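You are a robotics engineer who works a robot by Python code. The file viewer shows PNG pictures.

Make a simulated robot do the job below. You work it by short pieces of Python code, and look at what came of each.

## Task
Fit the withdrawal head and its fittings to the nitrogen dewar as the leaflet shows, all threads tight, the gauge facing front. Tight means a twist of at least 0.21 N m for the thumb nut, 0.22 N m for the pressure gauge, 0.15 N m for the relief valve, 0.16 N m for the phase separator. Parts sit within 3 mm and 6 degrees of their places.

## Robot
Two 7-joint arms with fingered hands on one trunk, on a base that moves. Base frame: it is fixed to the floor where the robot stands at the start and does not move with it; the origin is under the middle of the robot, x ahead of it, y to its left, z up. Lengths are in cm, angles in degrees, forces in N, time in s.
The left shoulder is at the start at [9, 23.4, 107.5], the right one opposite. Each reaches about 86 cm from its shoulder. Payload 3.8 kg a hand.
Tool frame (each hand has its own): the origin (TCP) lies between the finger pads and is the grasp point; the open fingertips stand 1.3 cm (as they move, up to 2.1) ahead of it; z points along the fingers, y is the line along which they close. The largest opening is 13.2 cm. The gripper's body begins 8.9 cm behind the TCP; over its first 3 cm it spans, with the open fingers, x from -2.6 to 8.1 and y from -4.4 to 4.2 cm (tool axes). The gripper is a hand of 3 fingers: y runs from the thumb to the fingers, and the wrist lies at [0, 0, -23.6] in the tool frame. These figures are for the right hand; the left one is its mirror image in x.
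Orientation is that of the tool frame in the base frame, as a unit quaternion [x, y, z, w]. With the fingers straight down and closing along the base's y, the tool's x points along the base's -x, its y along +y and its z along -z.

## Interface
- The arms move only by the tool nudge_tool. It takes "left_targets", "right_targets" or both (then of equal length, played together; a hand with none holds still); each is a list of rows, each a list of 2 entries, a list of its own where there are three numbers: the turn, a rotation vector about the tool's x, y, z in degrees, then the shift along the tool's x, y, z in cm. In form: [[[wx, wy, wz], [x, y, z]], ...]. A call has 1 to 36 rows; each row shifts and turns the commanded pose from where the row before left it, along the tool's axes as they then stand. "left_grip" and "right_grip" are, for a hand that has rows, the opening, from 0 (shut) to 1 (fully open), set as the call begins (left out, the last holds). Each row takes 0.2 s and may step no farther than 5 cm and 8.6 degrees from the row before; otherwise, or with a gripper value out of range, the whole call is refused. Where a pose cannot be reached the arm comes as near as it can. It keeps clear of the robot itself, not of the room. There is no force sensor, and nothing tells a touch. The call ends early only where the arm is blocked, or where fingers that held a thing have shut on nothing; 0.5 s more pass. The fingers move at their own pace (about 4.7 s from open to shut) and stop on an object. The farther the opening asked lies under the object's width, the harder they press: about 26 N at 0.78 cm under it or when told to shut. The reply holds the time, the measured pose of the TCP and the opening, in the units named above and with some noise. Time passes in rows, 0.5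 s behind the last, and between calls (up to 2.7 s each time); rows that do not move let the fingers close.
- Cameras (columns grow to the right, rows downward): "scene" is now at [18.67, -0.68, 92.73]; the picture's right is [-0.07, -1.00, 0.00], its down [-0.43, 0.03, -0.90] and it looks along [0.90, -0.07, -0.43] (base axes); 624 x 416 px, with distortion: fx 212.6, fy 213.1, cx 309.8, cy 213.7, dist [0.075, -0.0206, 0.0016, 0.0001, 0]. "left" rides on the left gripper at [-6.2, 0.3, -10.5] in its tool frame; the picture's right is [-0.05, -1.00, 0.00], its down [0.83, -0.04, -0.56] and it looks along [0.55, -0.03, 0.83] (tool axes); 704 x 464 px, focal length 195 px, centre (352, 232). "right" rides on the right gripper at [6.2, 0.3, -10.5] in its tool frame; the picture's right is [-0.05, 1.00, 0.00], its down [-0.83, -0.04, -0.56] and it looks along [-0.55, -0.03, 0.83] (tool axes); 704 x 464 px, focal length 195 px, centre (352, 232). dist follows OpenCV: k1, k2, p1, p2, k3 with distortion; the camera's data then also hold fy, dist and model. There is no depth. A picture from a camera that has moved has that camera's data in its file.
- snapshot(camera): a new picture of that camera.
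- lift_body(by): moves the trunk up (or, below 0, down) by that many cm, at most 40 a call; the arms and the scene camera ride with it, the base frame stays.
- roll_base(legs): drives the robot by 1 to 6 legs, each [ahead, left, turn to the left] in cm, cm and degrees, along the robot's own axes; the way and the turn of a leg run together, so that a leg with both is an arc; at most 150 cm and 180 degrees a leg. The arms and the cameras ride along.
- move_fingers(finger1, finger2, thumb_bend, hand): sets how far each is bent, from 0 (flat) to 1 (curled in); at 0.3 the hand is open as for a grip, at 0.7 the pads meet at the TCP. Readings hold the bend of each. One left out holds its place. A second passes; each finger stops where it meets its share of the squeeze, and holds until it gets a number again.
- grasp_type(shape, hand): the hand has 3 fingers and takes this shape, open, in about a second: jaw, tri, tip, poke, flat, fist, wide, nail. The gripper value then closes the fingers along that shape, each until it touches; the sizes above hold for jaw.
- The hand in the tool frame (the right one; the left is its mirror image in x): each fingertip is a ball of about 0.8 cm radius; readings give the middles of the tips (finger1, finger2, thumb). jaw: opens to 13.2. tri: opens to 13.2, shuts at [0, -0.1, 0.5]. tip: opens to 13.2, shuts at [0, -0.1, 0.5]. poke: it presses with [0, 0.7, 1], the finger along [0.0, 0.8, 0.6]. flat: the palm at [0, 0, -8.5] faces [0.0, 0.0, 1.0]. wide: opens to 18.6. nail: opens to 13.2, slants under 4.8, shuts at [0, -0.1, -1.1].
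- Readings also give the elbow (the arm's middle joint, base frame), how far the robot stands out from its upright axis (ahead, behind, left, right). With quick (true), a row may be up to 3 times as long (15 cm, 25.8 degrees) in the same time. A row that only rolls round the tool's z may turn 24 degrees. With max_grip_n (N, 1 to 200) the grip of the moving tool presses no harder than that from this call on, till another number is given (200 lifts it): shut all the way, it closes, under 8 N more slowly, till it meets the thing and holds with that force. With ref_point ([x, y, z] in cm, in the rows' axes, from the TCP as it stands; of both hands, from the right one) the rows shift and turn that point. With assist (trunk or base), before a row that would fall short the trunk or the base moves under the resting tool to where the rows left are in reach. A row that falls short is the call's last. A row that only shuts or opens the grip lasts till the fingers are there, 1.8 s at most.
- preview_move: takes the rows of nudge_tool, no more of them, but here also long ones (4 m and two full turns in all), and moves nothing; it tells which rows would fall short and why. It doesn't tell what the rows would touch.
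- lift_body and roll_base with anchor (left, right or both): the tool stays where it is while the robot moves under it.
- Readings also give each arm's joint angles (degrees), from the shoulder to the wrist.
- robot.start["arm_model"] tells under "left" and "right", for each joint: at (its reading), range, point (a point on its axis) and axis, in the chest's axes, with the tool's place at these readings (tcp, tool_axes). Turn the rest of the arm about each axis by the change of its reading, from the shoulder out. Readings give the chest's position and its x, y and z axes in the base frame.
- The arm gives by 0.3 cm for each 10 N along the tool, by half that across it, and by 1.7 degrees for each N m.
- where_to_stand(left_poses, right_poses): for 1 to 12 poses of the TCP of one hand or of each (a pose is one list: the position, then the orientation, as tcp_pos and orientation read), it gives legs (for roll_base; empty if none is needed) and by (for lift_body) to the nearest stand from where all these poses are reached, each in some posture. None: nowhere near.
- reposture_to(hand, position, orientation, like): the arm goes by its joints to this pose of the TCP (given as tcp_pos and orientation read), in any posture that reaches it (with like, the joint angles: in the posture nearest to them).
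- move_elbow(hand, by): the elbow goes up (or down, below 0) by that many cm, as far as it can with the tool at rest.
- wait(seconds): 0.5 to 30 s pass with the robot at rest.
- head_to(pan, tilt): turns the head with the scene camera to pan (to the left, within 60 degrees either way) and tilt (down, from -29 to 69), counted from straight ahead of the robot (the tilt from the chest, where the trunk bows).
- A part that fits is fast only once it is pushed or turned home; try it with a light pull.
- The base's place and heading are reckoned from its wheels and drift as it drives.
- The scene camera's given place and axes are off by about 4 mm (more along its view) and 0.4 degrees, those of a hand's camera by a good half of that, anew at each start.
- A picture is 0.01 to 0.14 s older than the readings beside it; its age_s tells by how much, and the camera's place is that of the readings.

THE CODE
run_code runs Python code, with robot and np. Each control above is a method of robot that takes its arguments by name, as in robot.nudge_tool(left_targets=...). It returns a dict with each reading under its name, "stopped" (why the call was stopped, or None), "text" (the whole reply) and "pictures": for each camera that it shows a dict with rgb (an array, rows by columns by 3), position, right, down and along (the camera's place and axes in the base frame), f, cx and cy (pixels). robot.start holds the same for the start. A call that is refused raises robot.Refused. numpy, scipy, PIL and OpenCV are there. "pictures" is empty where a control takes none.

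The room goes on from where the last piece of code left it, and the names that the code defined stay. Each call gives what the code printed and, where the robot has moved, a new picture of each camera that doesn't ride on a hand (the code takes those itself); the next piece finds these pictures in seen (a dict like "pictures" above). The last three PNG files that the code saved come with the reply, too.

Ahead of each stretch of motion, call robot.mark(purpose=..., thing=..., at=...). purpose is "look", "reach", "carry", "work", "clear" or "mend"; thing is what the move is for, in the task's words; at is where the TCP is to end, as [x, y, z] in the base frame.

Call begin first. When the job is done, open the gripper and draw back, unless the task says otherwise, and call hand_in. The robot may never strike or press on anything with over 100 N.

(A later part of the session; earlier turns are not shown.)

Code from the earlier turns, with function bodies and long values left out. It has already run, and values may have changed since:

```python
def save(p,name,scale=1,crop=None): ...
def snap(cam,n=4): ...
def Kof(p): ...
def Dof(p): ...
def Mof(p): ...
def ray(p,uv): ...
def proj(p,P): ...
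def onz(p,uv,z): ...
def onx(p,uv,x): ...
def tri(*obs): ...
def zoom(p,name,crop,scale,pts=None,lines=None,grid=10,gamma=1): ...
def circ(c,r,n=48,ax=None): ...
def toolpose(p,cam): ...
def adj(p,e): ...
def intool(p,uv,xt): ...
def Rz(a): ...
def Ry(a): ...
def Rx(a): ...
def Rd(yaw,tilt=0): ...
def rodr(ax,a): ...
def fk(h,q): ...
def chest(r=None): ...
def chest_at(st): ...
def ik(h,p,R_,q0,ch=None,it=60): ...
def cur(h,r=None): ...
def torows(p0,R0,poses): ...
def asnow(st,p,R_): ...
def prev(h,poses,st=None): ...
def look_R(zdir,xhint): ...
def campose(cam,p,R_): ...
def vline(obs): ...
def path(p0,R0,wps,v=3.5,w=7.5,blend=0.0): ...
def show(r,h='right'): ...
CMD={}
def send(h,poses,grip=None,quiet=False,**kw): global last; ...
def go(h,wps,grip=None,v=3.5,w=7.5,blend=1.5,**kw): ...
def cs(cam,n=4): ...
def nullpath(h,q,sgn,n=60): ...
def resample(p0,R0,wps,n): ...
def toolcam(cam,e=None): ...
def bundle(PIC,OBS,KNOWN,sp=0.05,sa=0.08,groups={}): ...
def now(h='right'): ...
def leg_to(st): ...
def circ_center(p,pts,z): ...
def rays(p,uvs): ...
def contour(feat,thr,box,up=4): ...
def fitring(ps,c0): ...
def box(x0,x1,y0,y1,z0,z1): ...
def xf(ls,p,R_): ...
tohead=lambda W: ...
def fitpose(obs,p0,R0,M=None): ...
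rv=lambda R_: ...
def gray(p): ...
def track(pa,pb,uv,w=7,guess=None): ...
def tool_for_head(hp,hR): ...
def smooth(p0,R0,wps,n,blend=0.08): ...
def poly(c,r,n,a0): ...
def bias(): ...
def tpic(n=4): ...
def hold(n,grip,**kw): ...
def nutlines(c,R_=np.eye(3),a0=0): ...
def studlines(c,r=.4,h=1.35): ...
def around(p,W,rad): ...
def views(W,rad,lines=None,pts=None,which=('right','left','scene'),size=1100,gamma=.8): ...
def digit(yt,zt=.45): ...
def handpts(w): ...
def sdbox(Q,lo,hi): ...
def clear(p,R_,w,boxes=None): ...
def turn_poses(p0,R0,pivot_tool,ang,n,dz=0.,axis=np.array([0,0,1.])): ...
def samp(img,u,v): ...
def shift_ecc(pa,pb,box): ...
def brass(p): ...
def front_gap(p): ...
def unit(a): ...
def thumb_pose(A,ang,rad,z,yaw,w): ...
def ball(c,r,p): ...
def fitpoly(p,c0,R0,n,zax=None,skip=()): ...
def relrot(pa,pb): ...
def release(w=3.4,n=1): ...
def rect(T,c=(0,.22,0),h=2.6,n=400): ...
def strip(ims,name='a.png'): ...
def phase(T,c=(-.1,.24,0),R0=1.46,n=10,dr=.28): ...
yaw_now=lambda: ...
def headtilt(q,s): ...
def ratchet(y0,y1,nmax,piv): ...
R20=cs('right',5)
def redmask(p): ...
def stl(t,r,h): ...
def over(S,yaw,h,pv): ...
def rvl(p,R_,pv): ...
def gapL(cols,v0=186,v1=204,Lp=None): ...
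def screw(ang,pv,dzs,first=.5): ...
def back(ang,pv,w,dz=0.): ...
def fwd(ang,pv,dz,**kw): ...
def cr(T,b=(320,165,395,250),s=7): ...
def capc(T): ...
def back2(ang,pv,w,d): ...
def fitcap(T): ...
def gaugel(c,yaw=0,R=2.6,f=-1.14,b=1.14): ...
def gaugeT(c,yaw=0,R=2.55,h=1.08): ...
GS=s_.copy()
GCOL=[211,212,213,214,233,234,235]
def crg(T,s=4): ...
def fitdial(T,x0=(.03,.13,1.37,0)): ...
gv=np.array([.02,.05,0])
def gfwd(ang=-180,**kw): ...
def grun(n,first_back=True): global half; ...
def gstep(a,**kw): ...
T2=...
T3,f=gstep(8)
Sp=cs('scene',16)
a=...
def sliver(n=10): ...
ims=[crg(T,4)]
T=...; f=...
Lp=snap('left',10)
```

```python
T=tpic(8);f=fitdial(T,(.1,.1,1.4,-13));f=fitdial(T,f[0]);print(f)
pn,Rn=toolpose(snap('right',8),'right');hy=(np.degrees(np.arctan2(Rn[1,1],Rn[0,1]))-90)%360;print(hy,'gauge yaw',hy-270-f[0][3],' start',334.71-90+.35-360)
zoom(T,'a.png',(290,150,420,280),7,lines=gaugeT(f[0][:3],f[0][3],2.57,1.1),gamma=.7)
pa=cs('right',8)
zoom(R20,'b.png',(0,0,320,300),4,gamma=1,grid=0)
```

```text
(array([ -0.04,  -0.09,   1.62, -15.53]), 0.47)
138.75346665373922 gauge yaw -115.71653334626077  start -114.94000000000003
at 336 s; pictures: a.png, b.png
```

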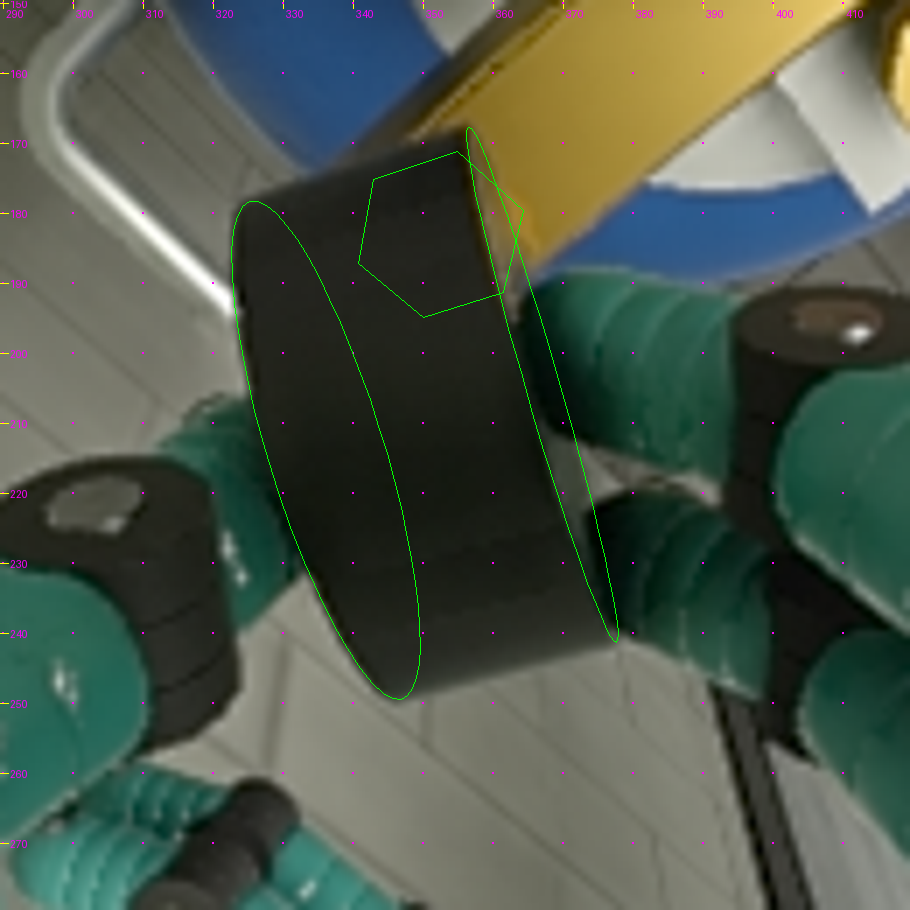

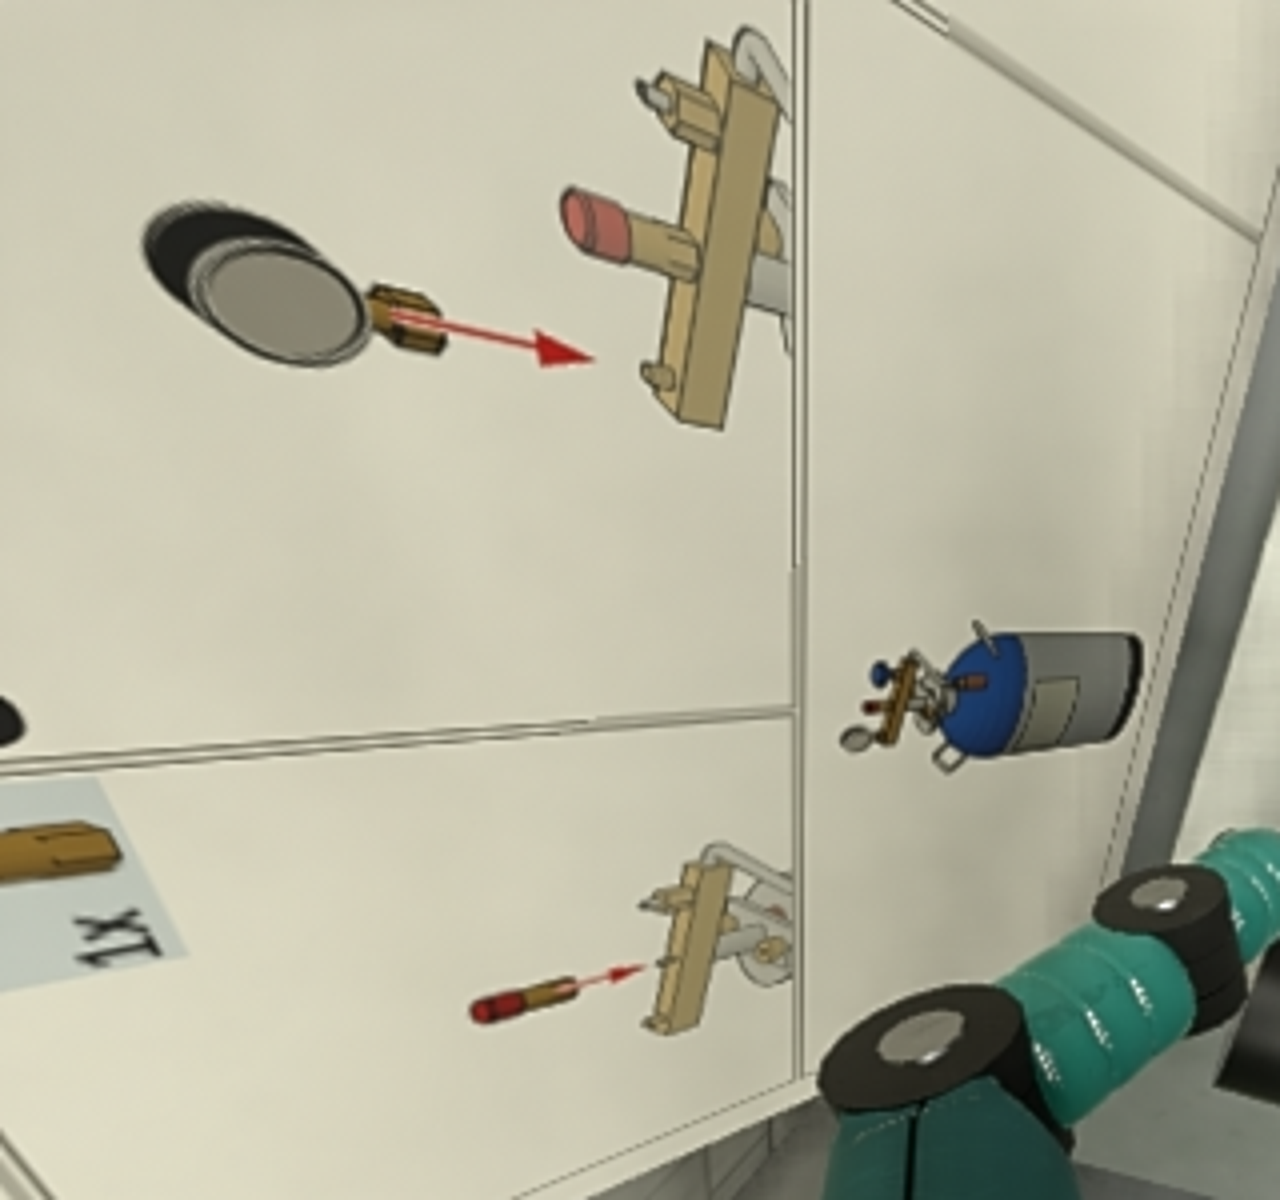

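```python
robot.mark(purpose="mend",thing="pressure gauge",at=[68.6,52.3,102.0])
r=send('right',screw(132.5,gv,([0,1],[0,.05])),grip=0,quick=True)
def gyaw(x0=0):
    T=tpic(4);f=fitdial(T,(.03,.08,1.5,x0));f=fitdial(T,f[0]) if f[1]>.4 else f
    pn,Rn=toolpose(snap('right',4),'right');hy=(np.degrees(np.arctan2(Rn[1,1],Rn[0,1]))-90)%360;g=(hy-f[0][3])%180-90
    print('   hand %.1f'%hy,f,'gauge yaw mod180 %.1f'%g,'gap',gapL(GCOL,189,206)[0]);return T,f[0],g
T,f,g=gyaw();strip([crg(T,5)])
```

```text
t 337.7 stopped None | tcp [ 68.69  52.4  101.7 ] z [0.006, 0.003, -1.0] yaw -90.49 | w 1.75 [[1.19, 1.58, 0.45], [-1.18, 1.66, 0.47], [0.04, -1.73, 0.46]] | q [103.8, 19.5, -73.4, 54.4, -85.2, 93.0, -103.2] elb [58.74, 24.0, 123.11]
   err [-0.    0.18 -0.13] [ 0.16 -0.32 -0.99]
   hand 269.6 (array([-0.18, -0.02,  1.7 ,  1.76]), 0.31) gauge yaw mod180 -2.2 gap 0.9
at 338 s; pictures: scene, a.png
```

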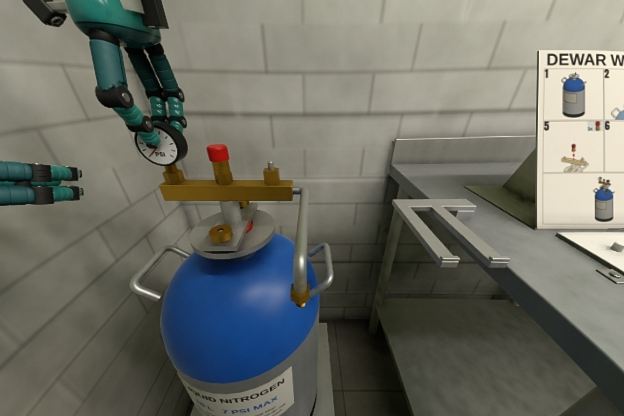

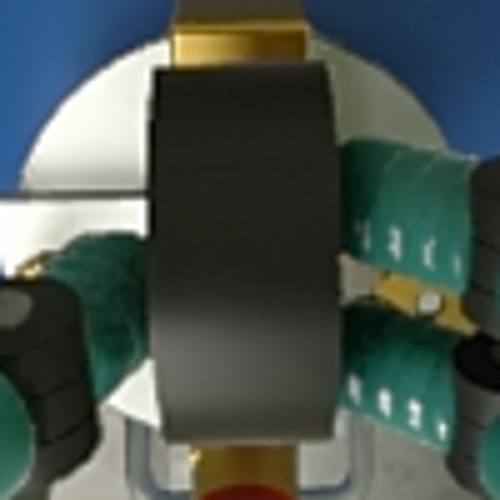

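```python
ims=[]
for k in range(5):
    r=back2(-181.5,gv,6.1,[0,0,np.clip(1.5-f[2],-.1,.1)*.7]);fo=fitdial(tpic(3))[0];print('  open',fo)
    if r['stopped'] or abs(fo[3])>4 or abs(fo[1])>.3: break
    r=send('right',[CMD['right']]+screw(181.5,gv,([0,1],[0,.08])),grip=0,quick=True,max_grip_n=15)
    T,f,g=gyaw();ims.append(crg(T,3));print('stroke',k+2)
    if r['stopped'] or abs(f[3])>5: break
strip(ims);Lp=snap('left',10);zoom(Lp,'b.png',(135,182,255,222),12,gamma=.8,grid=5)
```

```text
t 341.2 stopped None | tcp [ 68.59  52.12 101.53] z [0.0, 0.0, -1.0] yaw 88.7 | w 6.06 [[1.15, 3.92, 0.47], [-1.18, 3.82, 0.53], [-0.02, -3.87, 0.41]] | q [105.9, 20.0, -78.4, 53.9, -80.3, 90.6, 76.9] elb [58.17, 24.3, 124.35]
   err [-0.2  -0.14 -0.23] [ 0.   0.  -0.3]
  open [-0.24  0.01  1.49  0.76]
t 345.5 stopped None | tcp [ 68.56  52.53 101.61] z [0.007, -0.001, -1.0] yaw -89.51 | w 1.72 [[1.21, 1.72, 0.42], [-1.13, 1.7, 0.46], [0.0, -1.65, 0.33]] | q [104.0, 19.3, -73.7, 54.3, -85.0, 93.0, -104.1] elb [58.4, 24.12, 123.16]
   err [-0.13  0.31 -0.23] [-0.08 -0.41 -0.01]
   hand 270.6 (array([-0.24,  0.09,  1.56,  2.14]), 0.35) gauge yaw mod180 -1.6 gap 2.08
stroke 2
t 349.0 stopped None | tcp [ 68.58  52.11 101.62] z [-0.001, -0.004, -1.0] yaw 88.7 | w 6.02 [[1.14, 3.81, 0.63], [-1.2, 3.77, 0.62], [-0.01, -3.86, 0.41]] | q [106.3, 19.8, -78.9, 53.7, -80.0, 90.6, 76.8] elb [58.32, 24.22, 124.48]
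   err [-0.21 -0.15 -0.17] [-0.24  0.08 -0.3 ]
  open [-0.28  0.01  1.51 -0.07]
t 353.0 stopped None | tcp [ 68.68  52.41 101.7 ] z [0.001, -0.001, -1.0] yaw -89.51 | w 1.6 [[1.18, 1.66, 0.64], [-1.18, 1.7, 0.44], [0.0, -1.73, 0.45]] | q [104.1, 19.2, -73.7, 53.8, -84.7, 93.1, -104.4] elb [58.39, 24.21, 123.6]
   err [-0.01  0.19 -0.17] [-0.08 -0.08 -0.01]
   hand 270.5 (array([-0.29,  0.02,  1.59,  1.64]), 0.31) gauge yaw mod180 -1.1 gap 2.71
stroke 3
t 356.5 stopped None | tcp [ 68.64  52.23 101.66] z [-0.001, 0.001, -1.0] yaw 88.54 | w 6.04 [[1.29, 3.77, 0.52], [-1.28, 3.84, 0.54], [0.04, -3.91, 0.34]] | q [105.5, 19.9, -77.2, 54.0, -81.3, 91.4, 77.1] elb [58.46, 24.24, 124.19]
   err [-0.15 -0.03 -0.15] [ 0.08  0.08 -0.46]
  open [-0.28 -0.05  1.45 -0.71]
t 360.8 stopped None | tcp [ 68.58  52.47 101.71] z [0.004, -0.001, -1.0] yaw -89.68 | w 1.77 [[1.23, 1.81, 0.49], [-1.21, 1.68, 0.47], [-0.02, -1.59, 0.4]] | q [103.9, 19.1, -73.2, 53.8, -85.3, 93.5, -104.2] elb [58.39, 24.33, 123.22]
   err [-0.11  0.25 -0.18] [-0.08 -0.24 -0.18]
   hand 270.4 (array([-0.27,  0.11,  1.5 ,  1.24]), 0.3) gauge yaw mod180 -0.8 gap 3.83
stroke 4
t 364.3 stopped None | tcp [ 68.7   52.04 101.66] z [0.001, -0.001, -1.0] yaw 88.7 | w 5.99 [[1.17, 3.78, 0.55], [-1.21, 3.79, 0.59], [0.04, -3.87, 0.41]] | q [105.9, 20.2, -78.0, 54.3, -80.7, 90.9, 77.2] elb [58.44, 23.89, 124.49]
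   err [-0.09 -0.22 -0.23] [-0.08 -0.08 -0.3 ]
  open [-0.28 -0.02  1.38 -1.07]
t 368.4 stopped None | tcp [ 68.6   52.48 101.67] z [0.004, 0.004, -1.0] yaw -89.43 | w 1.75 [[1.19, 1.66, 0.55], [-1.22, 1.62, 0.53], [0.03, -1.78, 0.4]] | q [103.9, 19.7, -73.3, 54.7, -85.2, 93.0, -104.2] elb [58.75, 23.93, 123.32]
   err [-0.09  0.26 -0.3 ] [ 0.24 -0.24  0.07]
   hand 270.6 (array([-0.27, -0.  ,  1.43,  1.24]), 0.32) gauge yaw mod180 -0.6 gap 4.41
stroke 5
t 371.9 stopped None | tcp [ 68.56  52.08 101.86] z [-0.003, -0.006, -1.0] yaw 88.78 | w 6.05 [[1.15, 3.84, 0.45], [-1.14, 3.76, 0.57], [-0.04, -3.87, 0.36]] | q [106.3, 20.1, -78.5, 54.0, -80.0, 91.1, 76.9] elb [58.47, 24.23, 124.58]
   err [-0.23 -0.18 -0.16] [-0.32  0.16 -0.21]
  open [-0.38 -0.06  1.44 -1.13]
t 376.2 stopped None | tcp [ 68.52  52.56 101.85] z [0.007, 0.004, -1.0] yaw -89.35 | w 1.82 [[1.26, 1.7, 0.5], [-1.2, 1.64, 0.56], [-0.05, -1.64, 0.44]] | q [104.2, 19.5, -73.5, 54.3, -85.0, 93.1, -104.3] elb [58.43, 24.24, 123.41]
   err [-0.17  0.34 -0.25] [ 0.24 -0.4   0.15]
   hand 270.6 (array([-0.32,  0.05,  1.48,  1.22]), 0.25) gauge yaw mod180 -0.6 gap 5.37
stroke 6
at 376 s; pictures: scene, a.png, b.png
```

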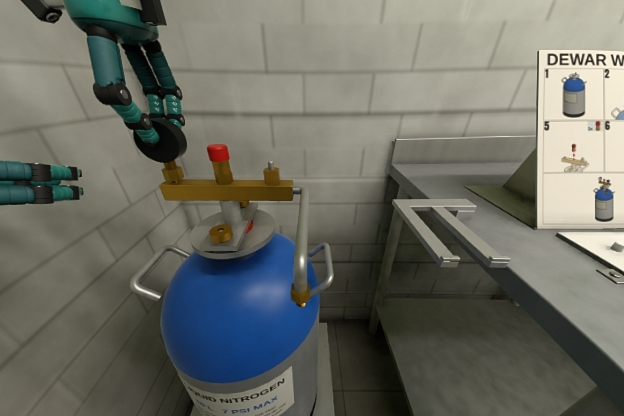

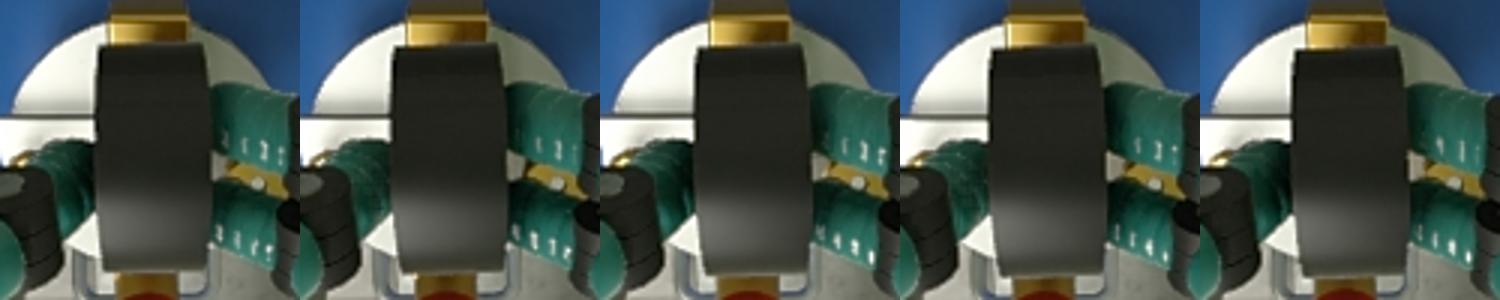

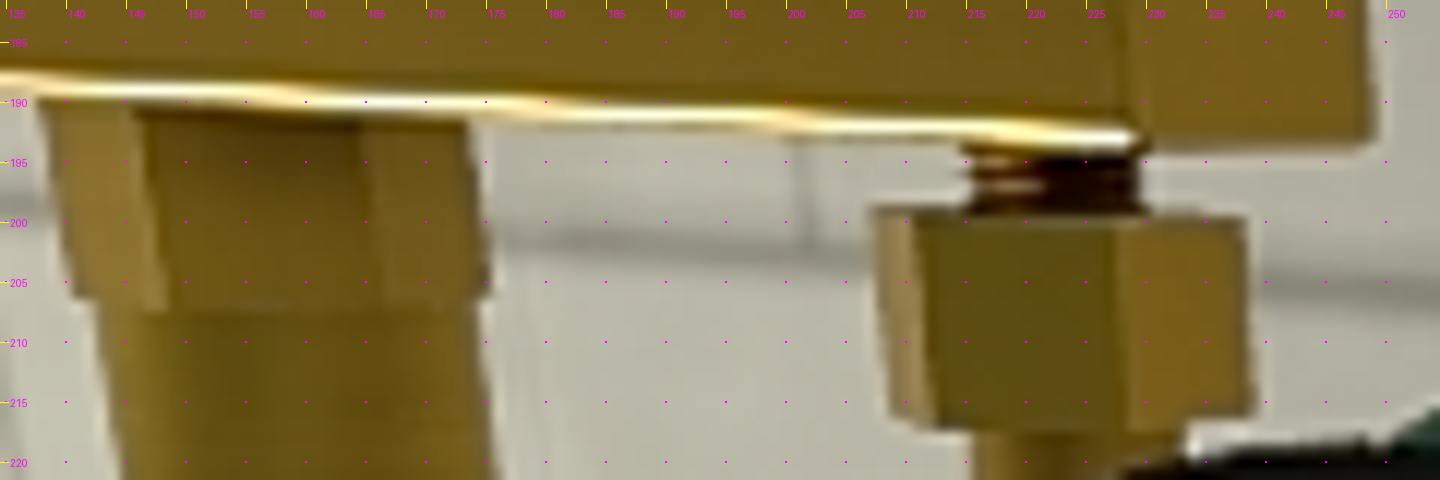

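```python
r=back2(-181,gv,6.1,[.08,.28,.03]);T,fo,g=gyaw()
if abs(fo[0]+.05)<.15 and abs(fo[1]-.03)<.15:
    r=send('right',[CMD['right']]+screw(179.5,gv,([0,1],[0,.10])),grip=0,quick=True)
    T,f,g=gyaw();strip([crg(T,5)])
Lp=snap('left',10);zoom(Lp,'b.png',(135,182,255,222),12,gamma=.8,grid=5)
```

```text
t 379.8 stopped None | tcp [ 68.61  52.36 101.81] z [0.003, -0.006, -1.0] yaw 89.51 | w 6.06 [[1.17, 3.8, 0.52], [-1.17, 3.88, 0.45], [-0.01, -3.87, 0.39]] | q [106.7, 19.6, -78.8, 53.1, -79.8, 91.0, 76.0] elb [58.22, 24.83, 124.44]
   err [-0.26 -0.18 -0.32] [-0.32 -0.16  0.01]
   hand 89.4 (array([-0.1 , -0.03,  1.47, -0.39]), 0.26) gauge yaw mod180 -0.2 gap 5.84
t 384.1 stopped None | tcp [ 68.59  52.33 102.14] z [0.006, -0.003, -1.0] yaw -91.13 | w 2.01 [[1.26, 1.58, 0.44], [-1.24, 1.57, 0.48], [-0.03, -1.87, 0.3]] | q [104.5, 19.1, -73.8, 53.4, -84.6, 93.4, -102.9] elb [58.44, 24.52, 123.7]
   err [-0.18 -0.17 -0.09] [-0.16 -0.32 -0.13]
   hand 269.0 (array([-0.13, -0.05,  1.49,  0.02]), 0.27) gauge yaw mod180 -1.1 gap 6.86
at 384 s; pictures: scene, a.png, b.png
```

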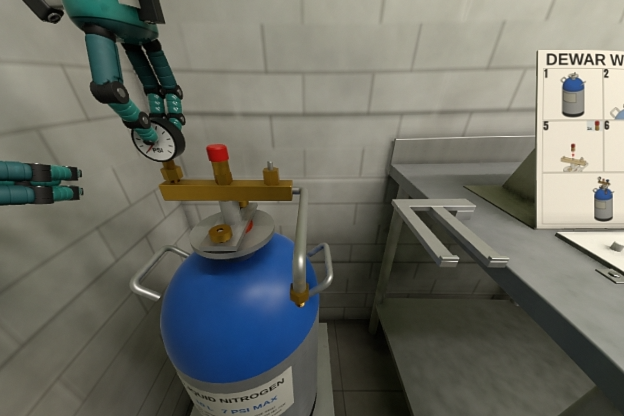

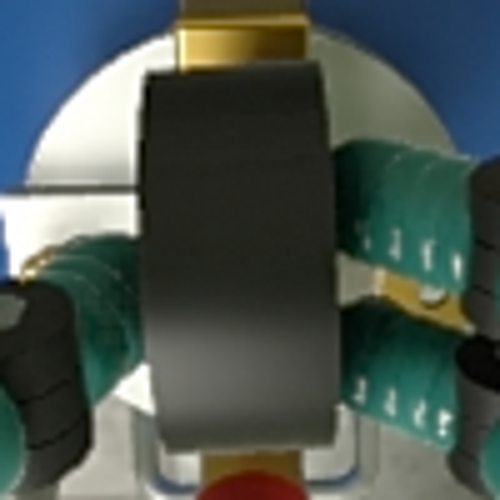

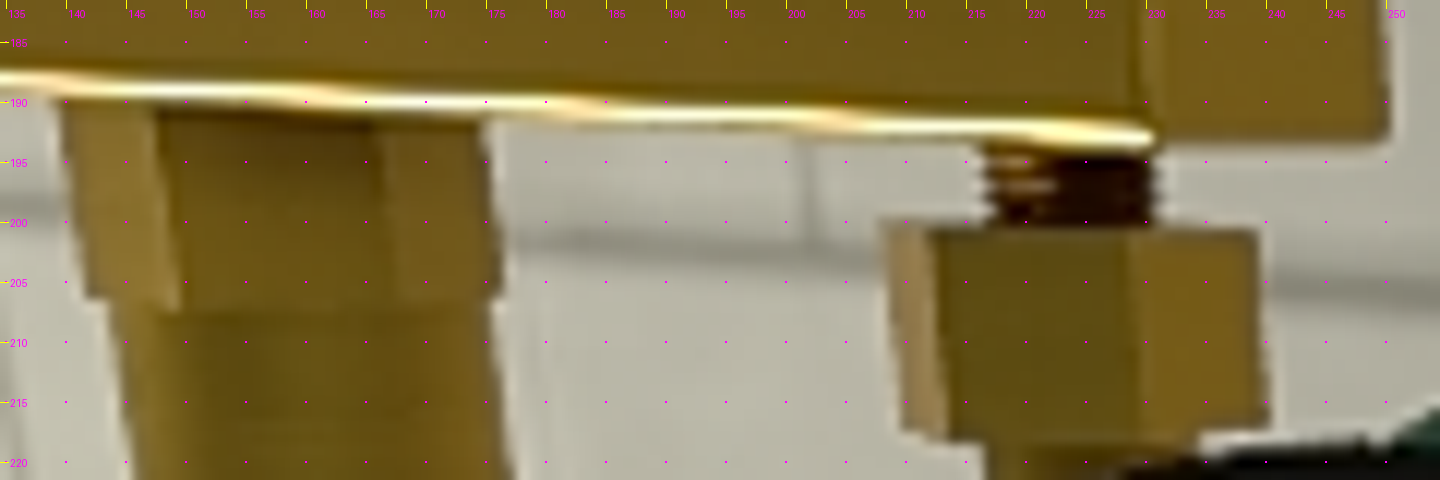

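```python
pS,RS=CMD['right']
send('right',[(pS+[0,0,.15],RS),(pS+[0,0,.3],RS)]);g1=gapL(GCOL,189,212)[0];print(g1)
if g1>9.3:
    send('right',[(pS+[0,0,.7],RS),(pS+[0,0,1.2],RS)])
T,f,g=gyaw()
V=views(GS+[0,0,2.5],4.5,size=1000)
```

```text
t 384.7 stopped None | tcp [ 68.61  52.33 102.29] z [0.003, -0.003, -1.0] yaw -91.3 | w 2.01 [[1.26, 1.58, 0.44], [-1.24, 1.57, 0.48], [-0.03, -1.87, 0.3]] | q [104.7, 19.1, -73.7, 53.3, -84.5, 93.6, -102.8] elb [58.38, 24.26, 123.89]
   err [-0.16 -0.17 -0.24] [-0.16 -0.16 -0.3 ]
9.0
   hand 268.7 (array([-0.12, -0.05,  1.49, -0.28]), 0.26) gauge yaw mod180 -1.1 gap 8.46
at 385 s; pictures: scene, a.png, b.png, c.png
```

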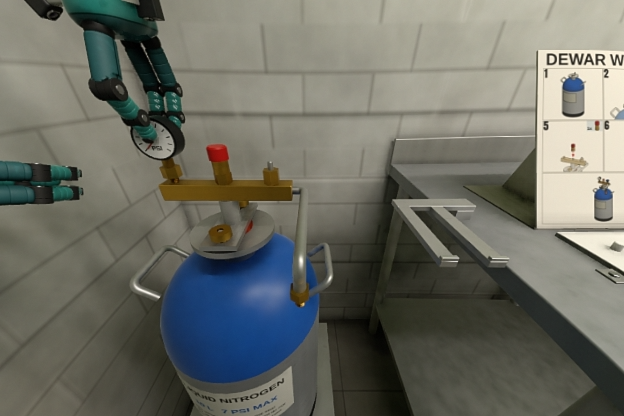

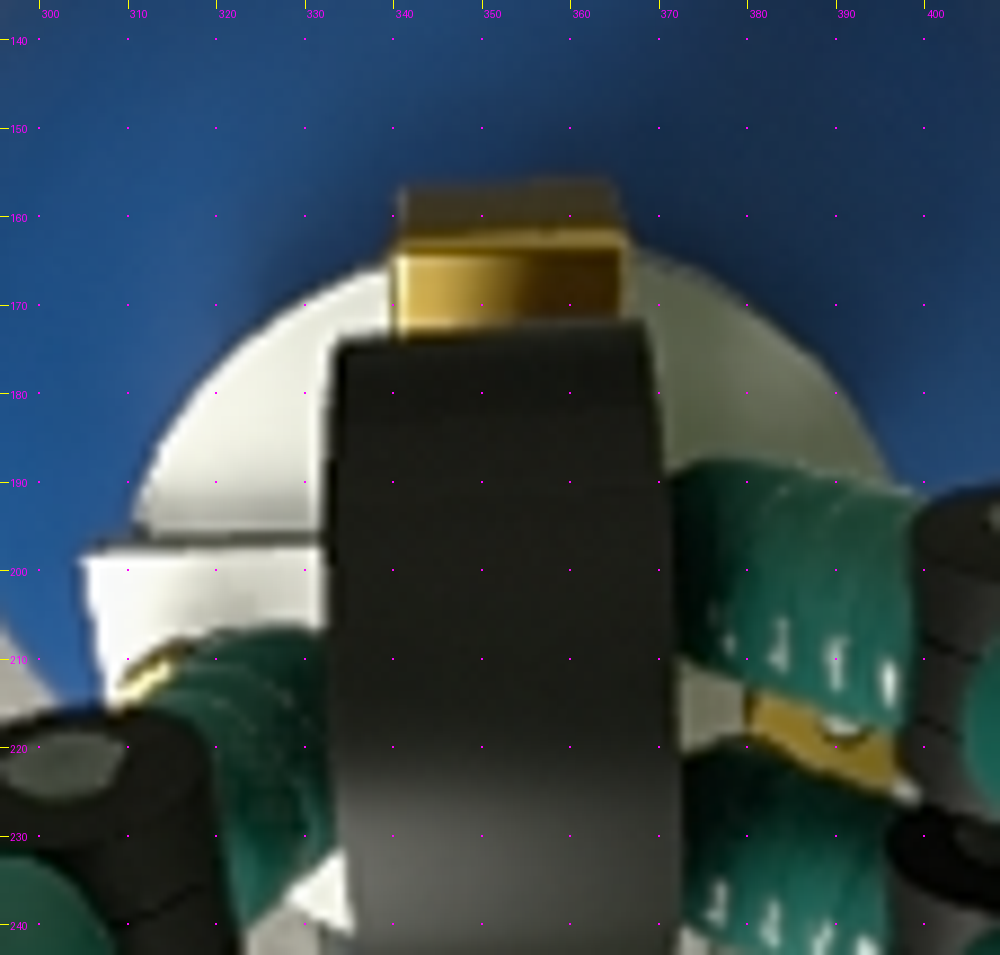

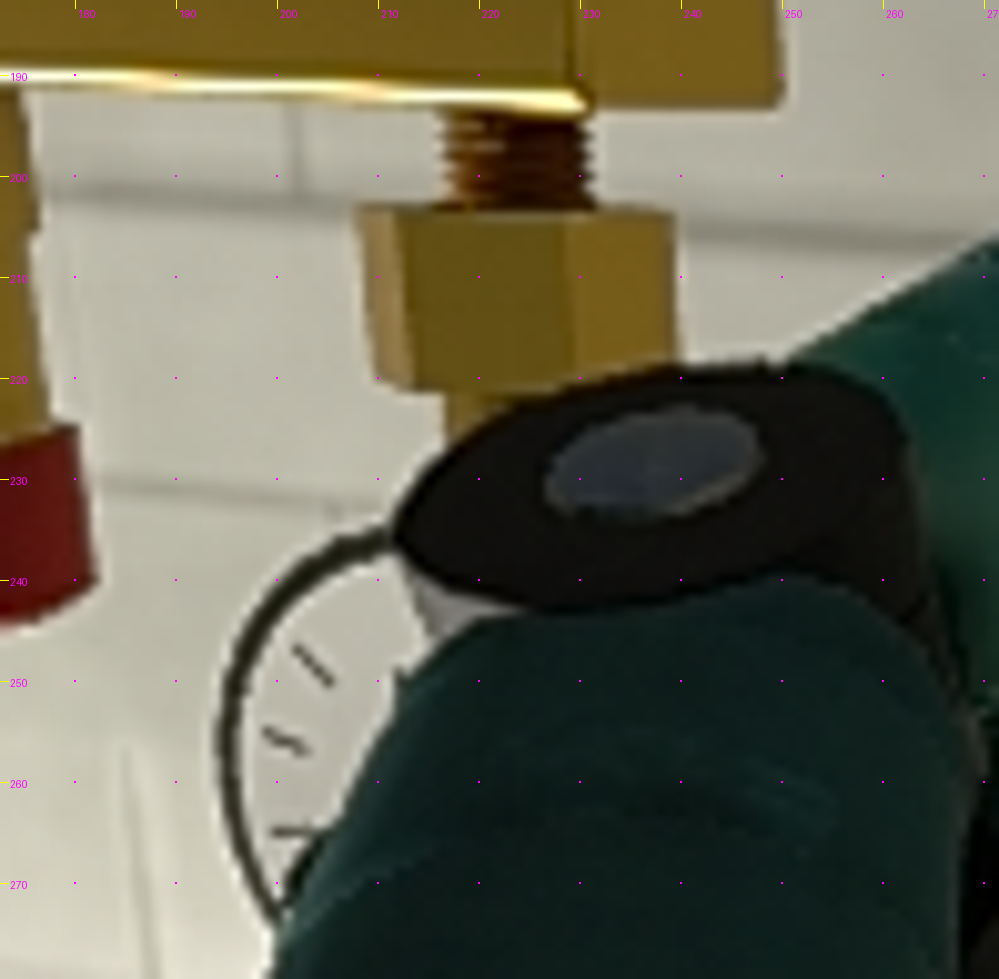

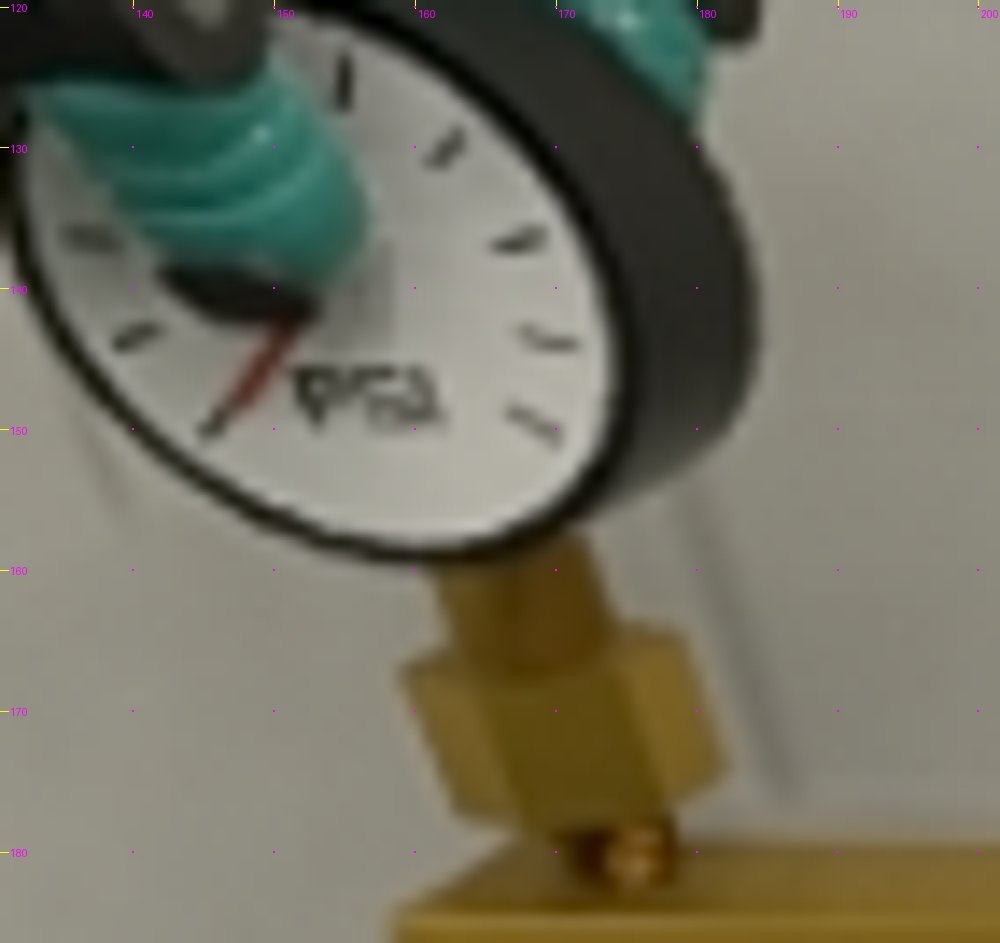

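```python
send('right',[(pS+[0,0,.8],RS),(pS+[0,0,1.3],RS)])
T,f,g=gyaw()
def baryaw(T,hy,z):
    a=np.asarray(T['rgb'],float);s=(a[...,0]-a[...,2])/(a.sum(2)+10);P=[]
    for v in range(126,166,2):
        row=s[v,320:385];m=np.nonzero(row>.2)[0];P.append([onz(T,(320+m[0]-.5,v),z),onz(T,(320+m[-1]+.5,v),z)])
    P=np.array(P).mean(1);k=np.polyfit(P[:,0],P[:,1],1)[0];return hy-90-np.degrees(np.arctan(k))
print('bar yaw',baryaw(T2,90.47,6.6),baryaw(T3,82.81,6.6),np.degrees(np.arctan2(-(68.55-68.21),52.22-45.24)))
V=views(GS+[0,0,2.],4,size=1000)
```

```text
t 385.5 stopped None | tcp [ 68.7   52.4  103.23] z [0.001, -0.001, -1.0] yaw -91.3 | w 2.01 [[1.26, 1.58, 0.44], [-1.24, 1.57, 0.48], [-0.03, -1.87, 0.3]] | q [105.7, 19.2, -73.3, 52.7, -83.9, 94.6, -103.1] elb [58.27, 24.57, 124.39]
   err [-0.07 -0.1  -0.3 ] [-0.08 -0.08 -0.3 ]
   hand 268.6 (array([-0.14, -0.03,  1.53, -0.31]), 0.33) gauge yaw mod180 -1.0 gap 10.54
bar yaw -2.858454731863931 -2.3085636567155072 -2.7887076798442303
at 385 s; pictures: scene, a.png, b.png, c.png
```

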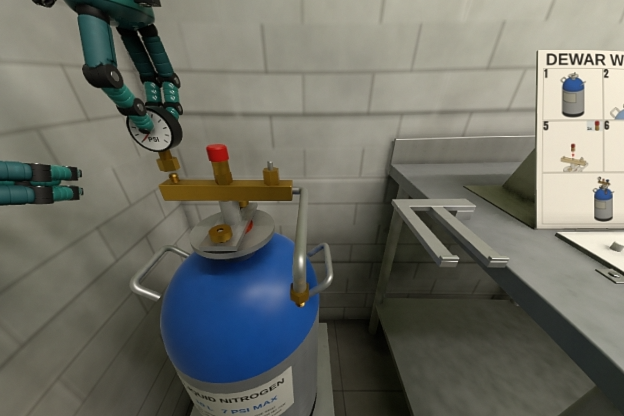

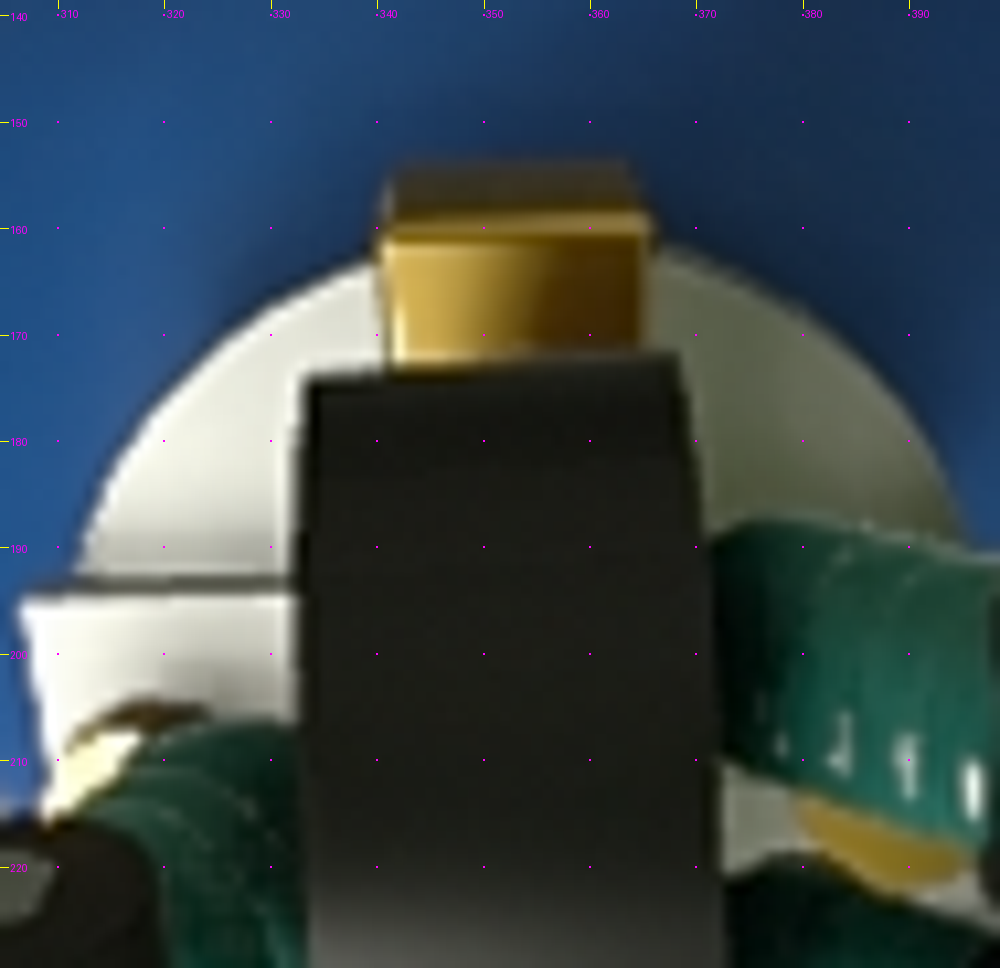

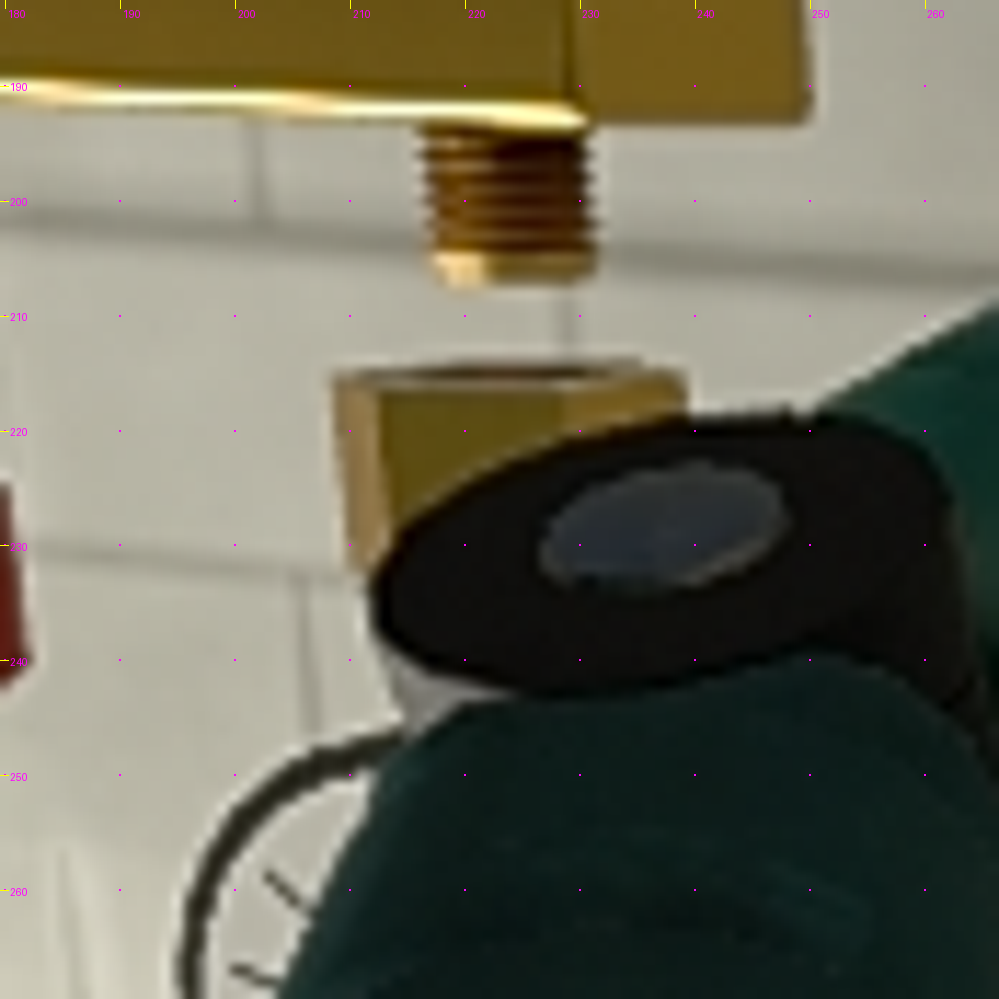

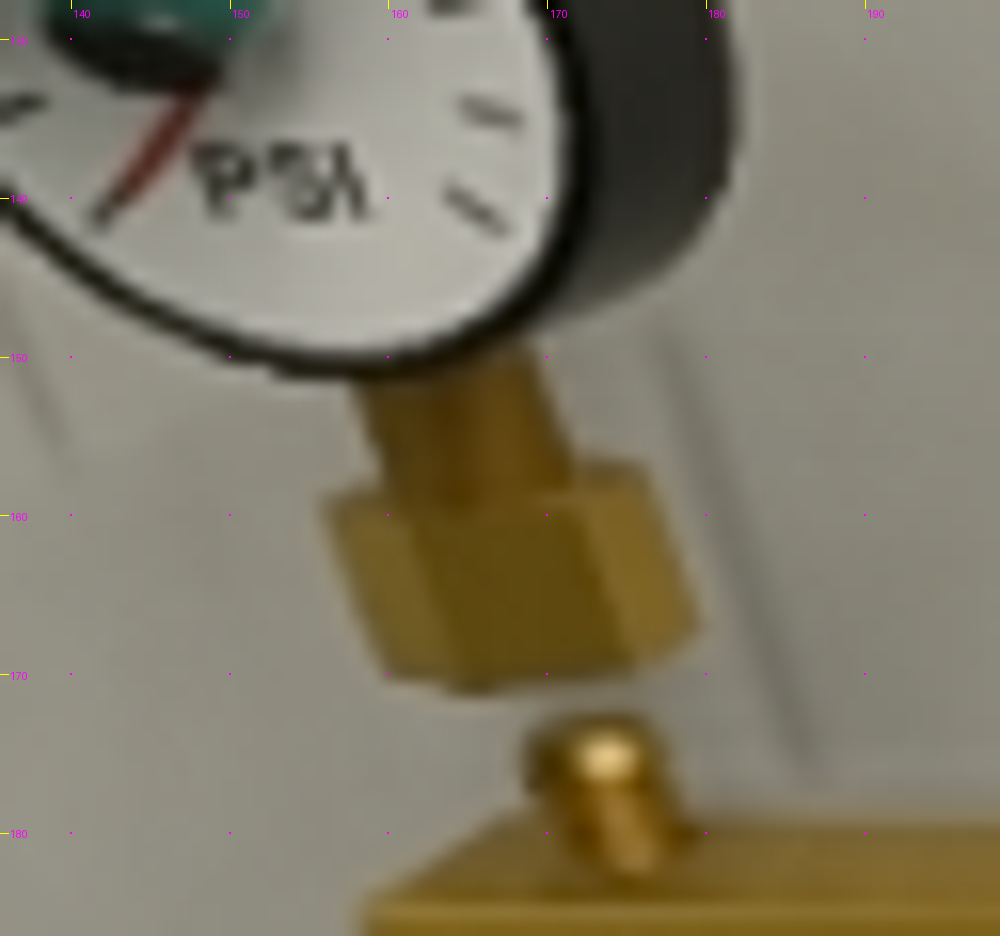

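```python
s_,e=tri((V['left'],(224.4,206.5)),(V['scene'],(172.8,173.8)));b_,e2=tri((V['left'],(224.4,215.2)),(V['scene'],(170.1,168.6)));print(b_-s_)
p0,R0=CMD['right'];d=np.r_[np.clip((s_-b_)[:2]*.8,-.12,.12),0];R1_=Rz(-.6)@R0
robot.mark(purpose="work",thing="pressure gauge",at=[68.6,52.3,101.5])
send('right',[(p0+d+[0,0,-z],R1_) for z in (.38,.76,1.08,1.35,1.55)])
T,f,g=gyaw();Lp=snap('left',10);zoom(Lp,'b.png',(135,182,255,222),12,gamma=.8,grid=5);strip([crg(T,5)])
```

```text
[-0.11  0.04  0.78]
t 386.6 stopped None | tcp [ 68.63  52.29 101.9 ] z [0.003, -0.003, -1.0] yaw -91.94 | w 2.0 [[1.26, 1.58, 0.44], [-1.24, 1.57, 0.48], [-0.03, -1.87, 0.3]] | q [104.4, 19.1, -73.9, 53.3, -84.6, 93.3, -102.3] elb [58.55, 24.29, 123.64]
   err [-0.23 -0.18 -0.08] [-0.16 -0.16 -0.34]
   hand 268.2 (array([-0.12, -0.05,  1.47, -0.24]), 0.27) gauge yaw mod180 -1.6 gap 5.97
at 387 s; pictures: scene, b.png, a.png
```

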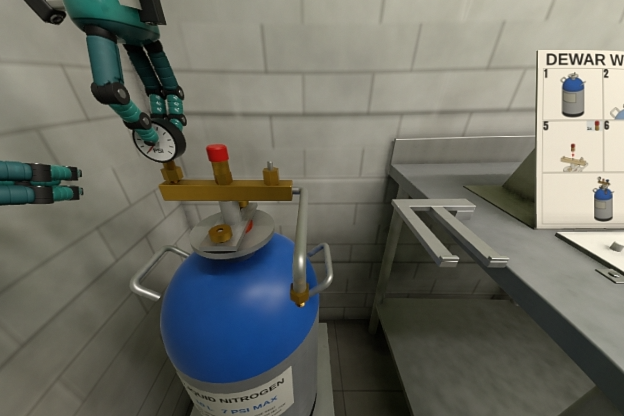

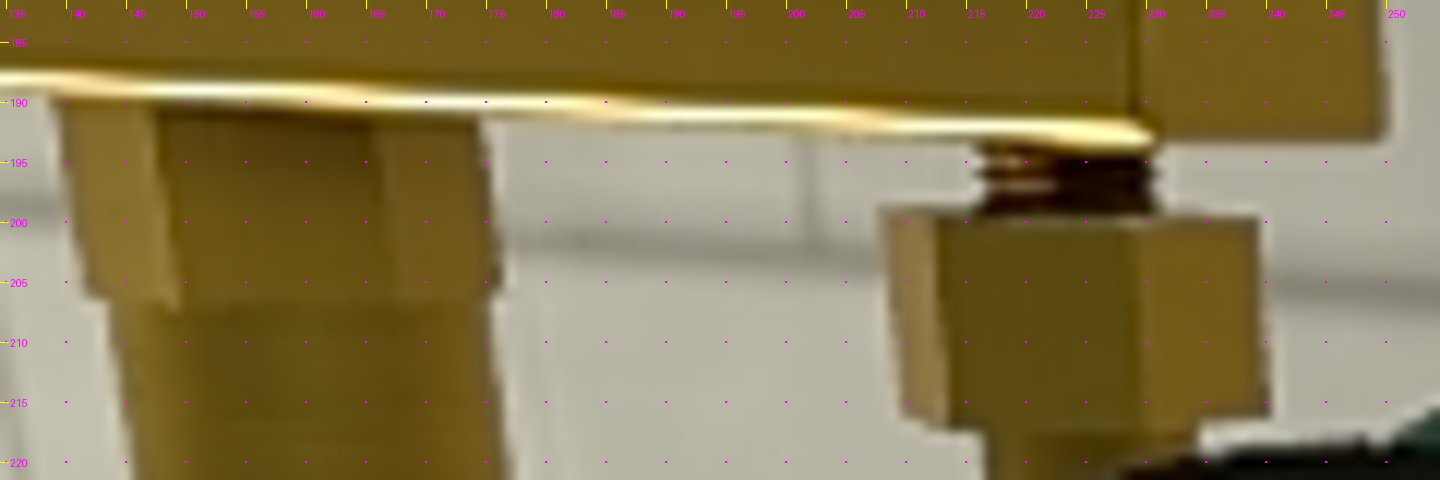

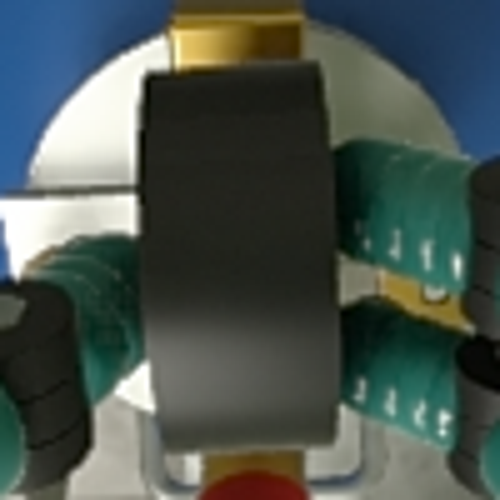

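```python
bias=np.array([.07,.03,0]);ims=[]
def pvof(f): return np.r_[f[:2],0]+bias
r=send('right',screw(-181,pvof(f),([0,1],[0,-.06])),grip=0,quick=True);T,f,g=gyaw();ims.append(crg(T,3))
def gback(f,ang=None):
    R0=CMD['right'][1];d=R0@(pvof(f)-gv);d[2]=np.clip(1.5-f[2],-.1,.1)*.7
    r=back2(ang or 180-f[3]*.7,gv,6.1,d);fo=fitdial(tpic(3))[0];print('  open',fo);return r,fo
for k in range(4):
    r,fo=gback(f)
    if r['stopped'] or abs(fo[3])>4 or abs(fo[1])>.3: break
    r=send('right',[CMD['right']]+screw(87-yaw_now(),pvof(fo),([0,1],[0,-.08])),grip=0,quick=True)
    T,f,g=gyaw();ims.append(crg(T,3));print('stroke',k+2)
    if r['stopped'] or abs(f[3])>5: break
strip(ims);Lp=snap('left',10);zoom(Lp,'b.png',(135,182,255,222),12,gamma=.8,grid=5)
```

```text
t 389.0 stopped None | tcp [ 68.57  52.32 101.79] z [-0.002, -0.004, -1.0] yaw 87.08 | w 1.99 [[1.26, 1.58, 0.44], [-1.24, 1.57, 0.48], [-0.03, -1.87, 0.3]] | q [105.9, 19.7, -77.1, 53.6, -81.2, 91.8, 78.5] elb [58.72, 24.56, 124.1]
   err [-0.24 -0.05 -0.13] [-0.24  0.09 -0.32]
   hand 87.3 (array([-0.11, -0.08,  1.39, -1.8 ]), 0.25) gauge yaw mod180 -0.9 gap 5.06
t 392.5 stopped None | tcp [ 68.55  52.17 101.69] z [0.0, 0.0, -1.0] yaw -91.3 | w 6.08 [[1.1, 3.88, 0.48], [-1.24, 3.8, 0.44], [-0.01, -3.99, 0.46]] | q [104.1, 19.5, -73.0, 54.1, -85.3, 93.8, -102.6] elb [58.58, 24.1, 123.49]
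   err [-0.26 -0.22 -0.3 ] [0.   0.   0.04]
  open [-0.01  0.04  1.48  0.6 ]
t 397.0 stopped None | tcp [ 68.55  52.37 101.75] z [-0.004, -0.001, -1.0] yaw 86.76 | w 1.9 [[1.17, 1.67, 0.53], [-1.21, 1.74, 0.47], [0.0, -1.87, 0.36]] | q [106.2, 19.5, -77.9, 53.1, -80.5, 91.2, 78.6] elb [58.23, 24.67, 124.22]
   err [-0.41 -0.13 -0.16] [-0.07  0.25 -0.24]
   hand 86.9 (array([ 0.  , -0.04,  1.4 , -1.57]), 0.28) gauge yaw mod180 -1.6 gap 4.41
stroke 2
t 400.5 stopped None | tcp [ 68.59  52.26 101.78] z [-0.0, -0.003, -1.0] yaw -91.94 | w 6.07 [[1.22, 3.81, 0.58], [-1.18, 3.82, 0.47], [0.0, -4.05, 0.41]] | q [104.2, 19.3, -73.3, 53.8, -84.9, 93.5, -102.0] elb [58.7, 24.24, 123.27]
   err [-0.32 -0.15 -0.2 ] [-0.16  0.   -0.04]
  open [-0.1   0.02  1.58  0.38]
t 404.8 stopped None | tcp [ 68.81  52.37 101.73] z [-0.003, 0.0, -1.0] yaw 86.44 | w 1.75 [[1.28, 1.69, 0.51], [-1.24, 1.86, 0.45], [0.0, -1.65, 0.41]] | q [106.4, 19.7, -78.5, 53.2, -80.0, 90.8, 78.7] elb [58.2, 24.39, 124.34]
   err [-0.2   0.02 -0.17] [ 0.    0.16 -0.56]
   hand 86.6 (array([-0.08,  0.1 ,  1.42, -1.37]), 0.28) gauge yaw mod180 -2.0 gap 3.42
stroke 3
t 408.2 stopped None | tcp [ 68.67  52.2  101.79] z [0.004, 0.001, -1.0] yaw -92.27 | w 6.01 [[1.11, 3.79, 0.49], [-1.15, 3.82, 0.67], [0.07, -3.92, 0.44]] | q [104.3, 19.6, -73.6, 54.2, -84.8, 93.2, -101.6] elb [58.64, 24.1, 123.38]
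   err [-0.16 -0.15 -0.17] [ 0.08 -0.24 -0.23]
  open [-0.08 -0.05  1.63  0.31]
t 412.3 stopped None | tcp [ 68.63  52.29 101.6 ] z [-0.001, 0.004, -1.0] yaw 86.76 | w 1.63 [[1.2, 1.65, 0.47], [-1.23, 1.6, 0.64], [0.01, -1.71, 0.38]] | q [105.5, 19.8, -76.9, 53.9, -81.5, 91.4, 79.2] elb [58.61, 24.25, 124.17]
   err [-0.16 -0.04 -0.28] [ 0.25  0.07 -0.24]
   hand 86.7 (array([-0.07, -0.04,  1.48, -1.27]), 0.33) gauge yaw mod180 -2.0 gap 2.54
stroke 4
t 415.7 stopped None | tcp [ 68.48  52.06 101.57] z [0.004, -0.001, -1.0] yaw -92.27 | w 6.01 [[1.24, 3.89, 0.51], [-1.19, 3.93, 0.41], [-0.07, -3.92, 0.5]] | q [103.7, 19.6, -73.0, 54.6, -85.5, 93.5, -101.2] elb [58.83, 24.06, 123.13]
   err [-0.27 -0.25 -0.32] [-0.09 -0.24 -0.16]
  open [0.05 0.09 1.53 0.72]
t 419.8 stopped None | tcp [ 68.9   52.51 101.42] z [0.0, 0.0, -1.0] yaw 86.92 | w 1.65 [[1.24, 1.83, 0.49], [-1.17, 1.77, 0.47], [0.01, -1.48, 0.44]] | q [105.9, 19.1, -77.8, 52.4, -80.9, 91.2, 78.1] elb [58.15, 24.47, 124.07]
   err [-0.1  -0.03 -0.39] [ 0.    0.   -0.08]
   hand 86.9 (array([ 0.07,  0.16,  1.45, -1.35]), 0.33) gauge yaw mod180 -1.8 gap 1.35
stroke 5
at 420 s; pictures: scene, a.png, b.png
```

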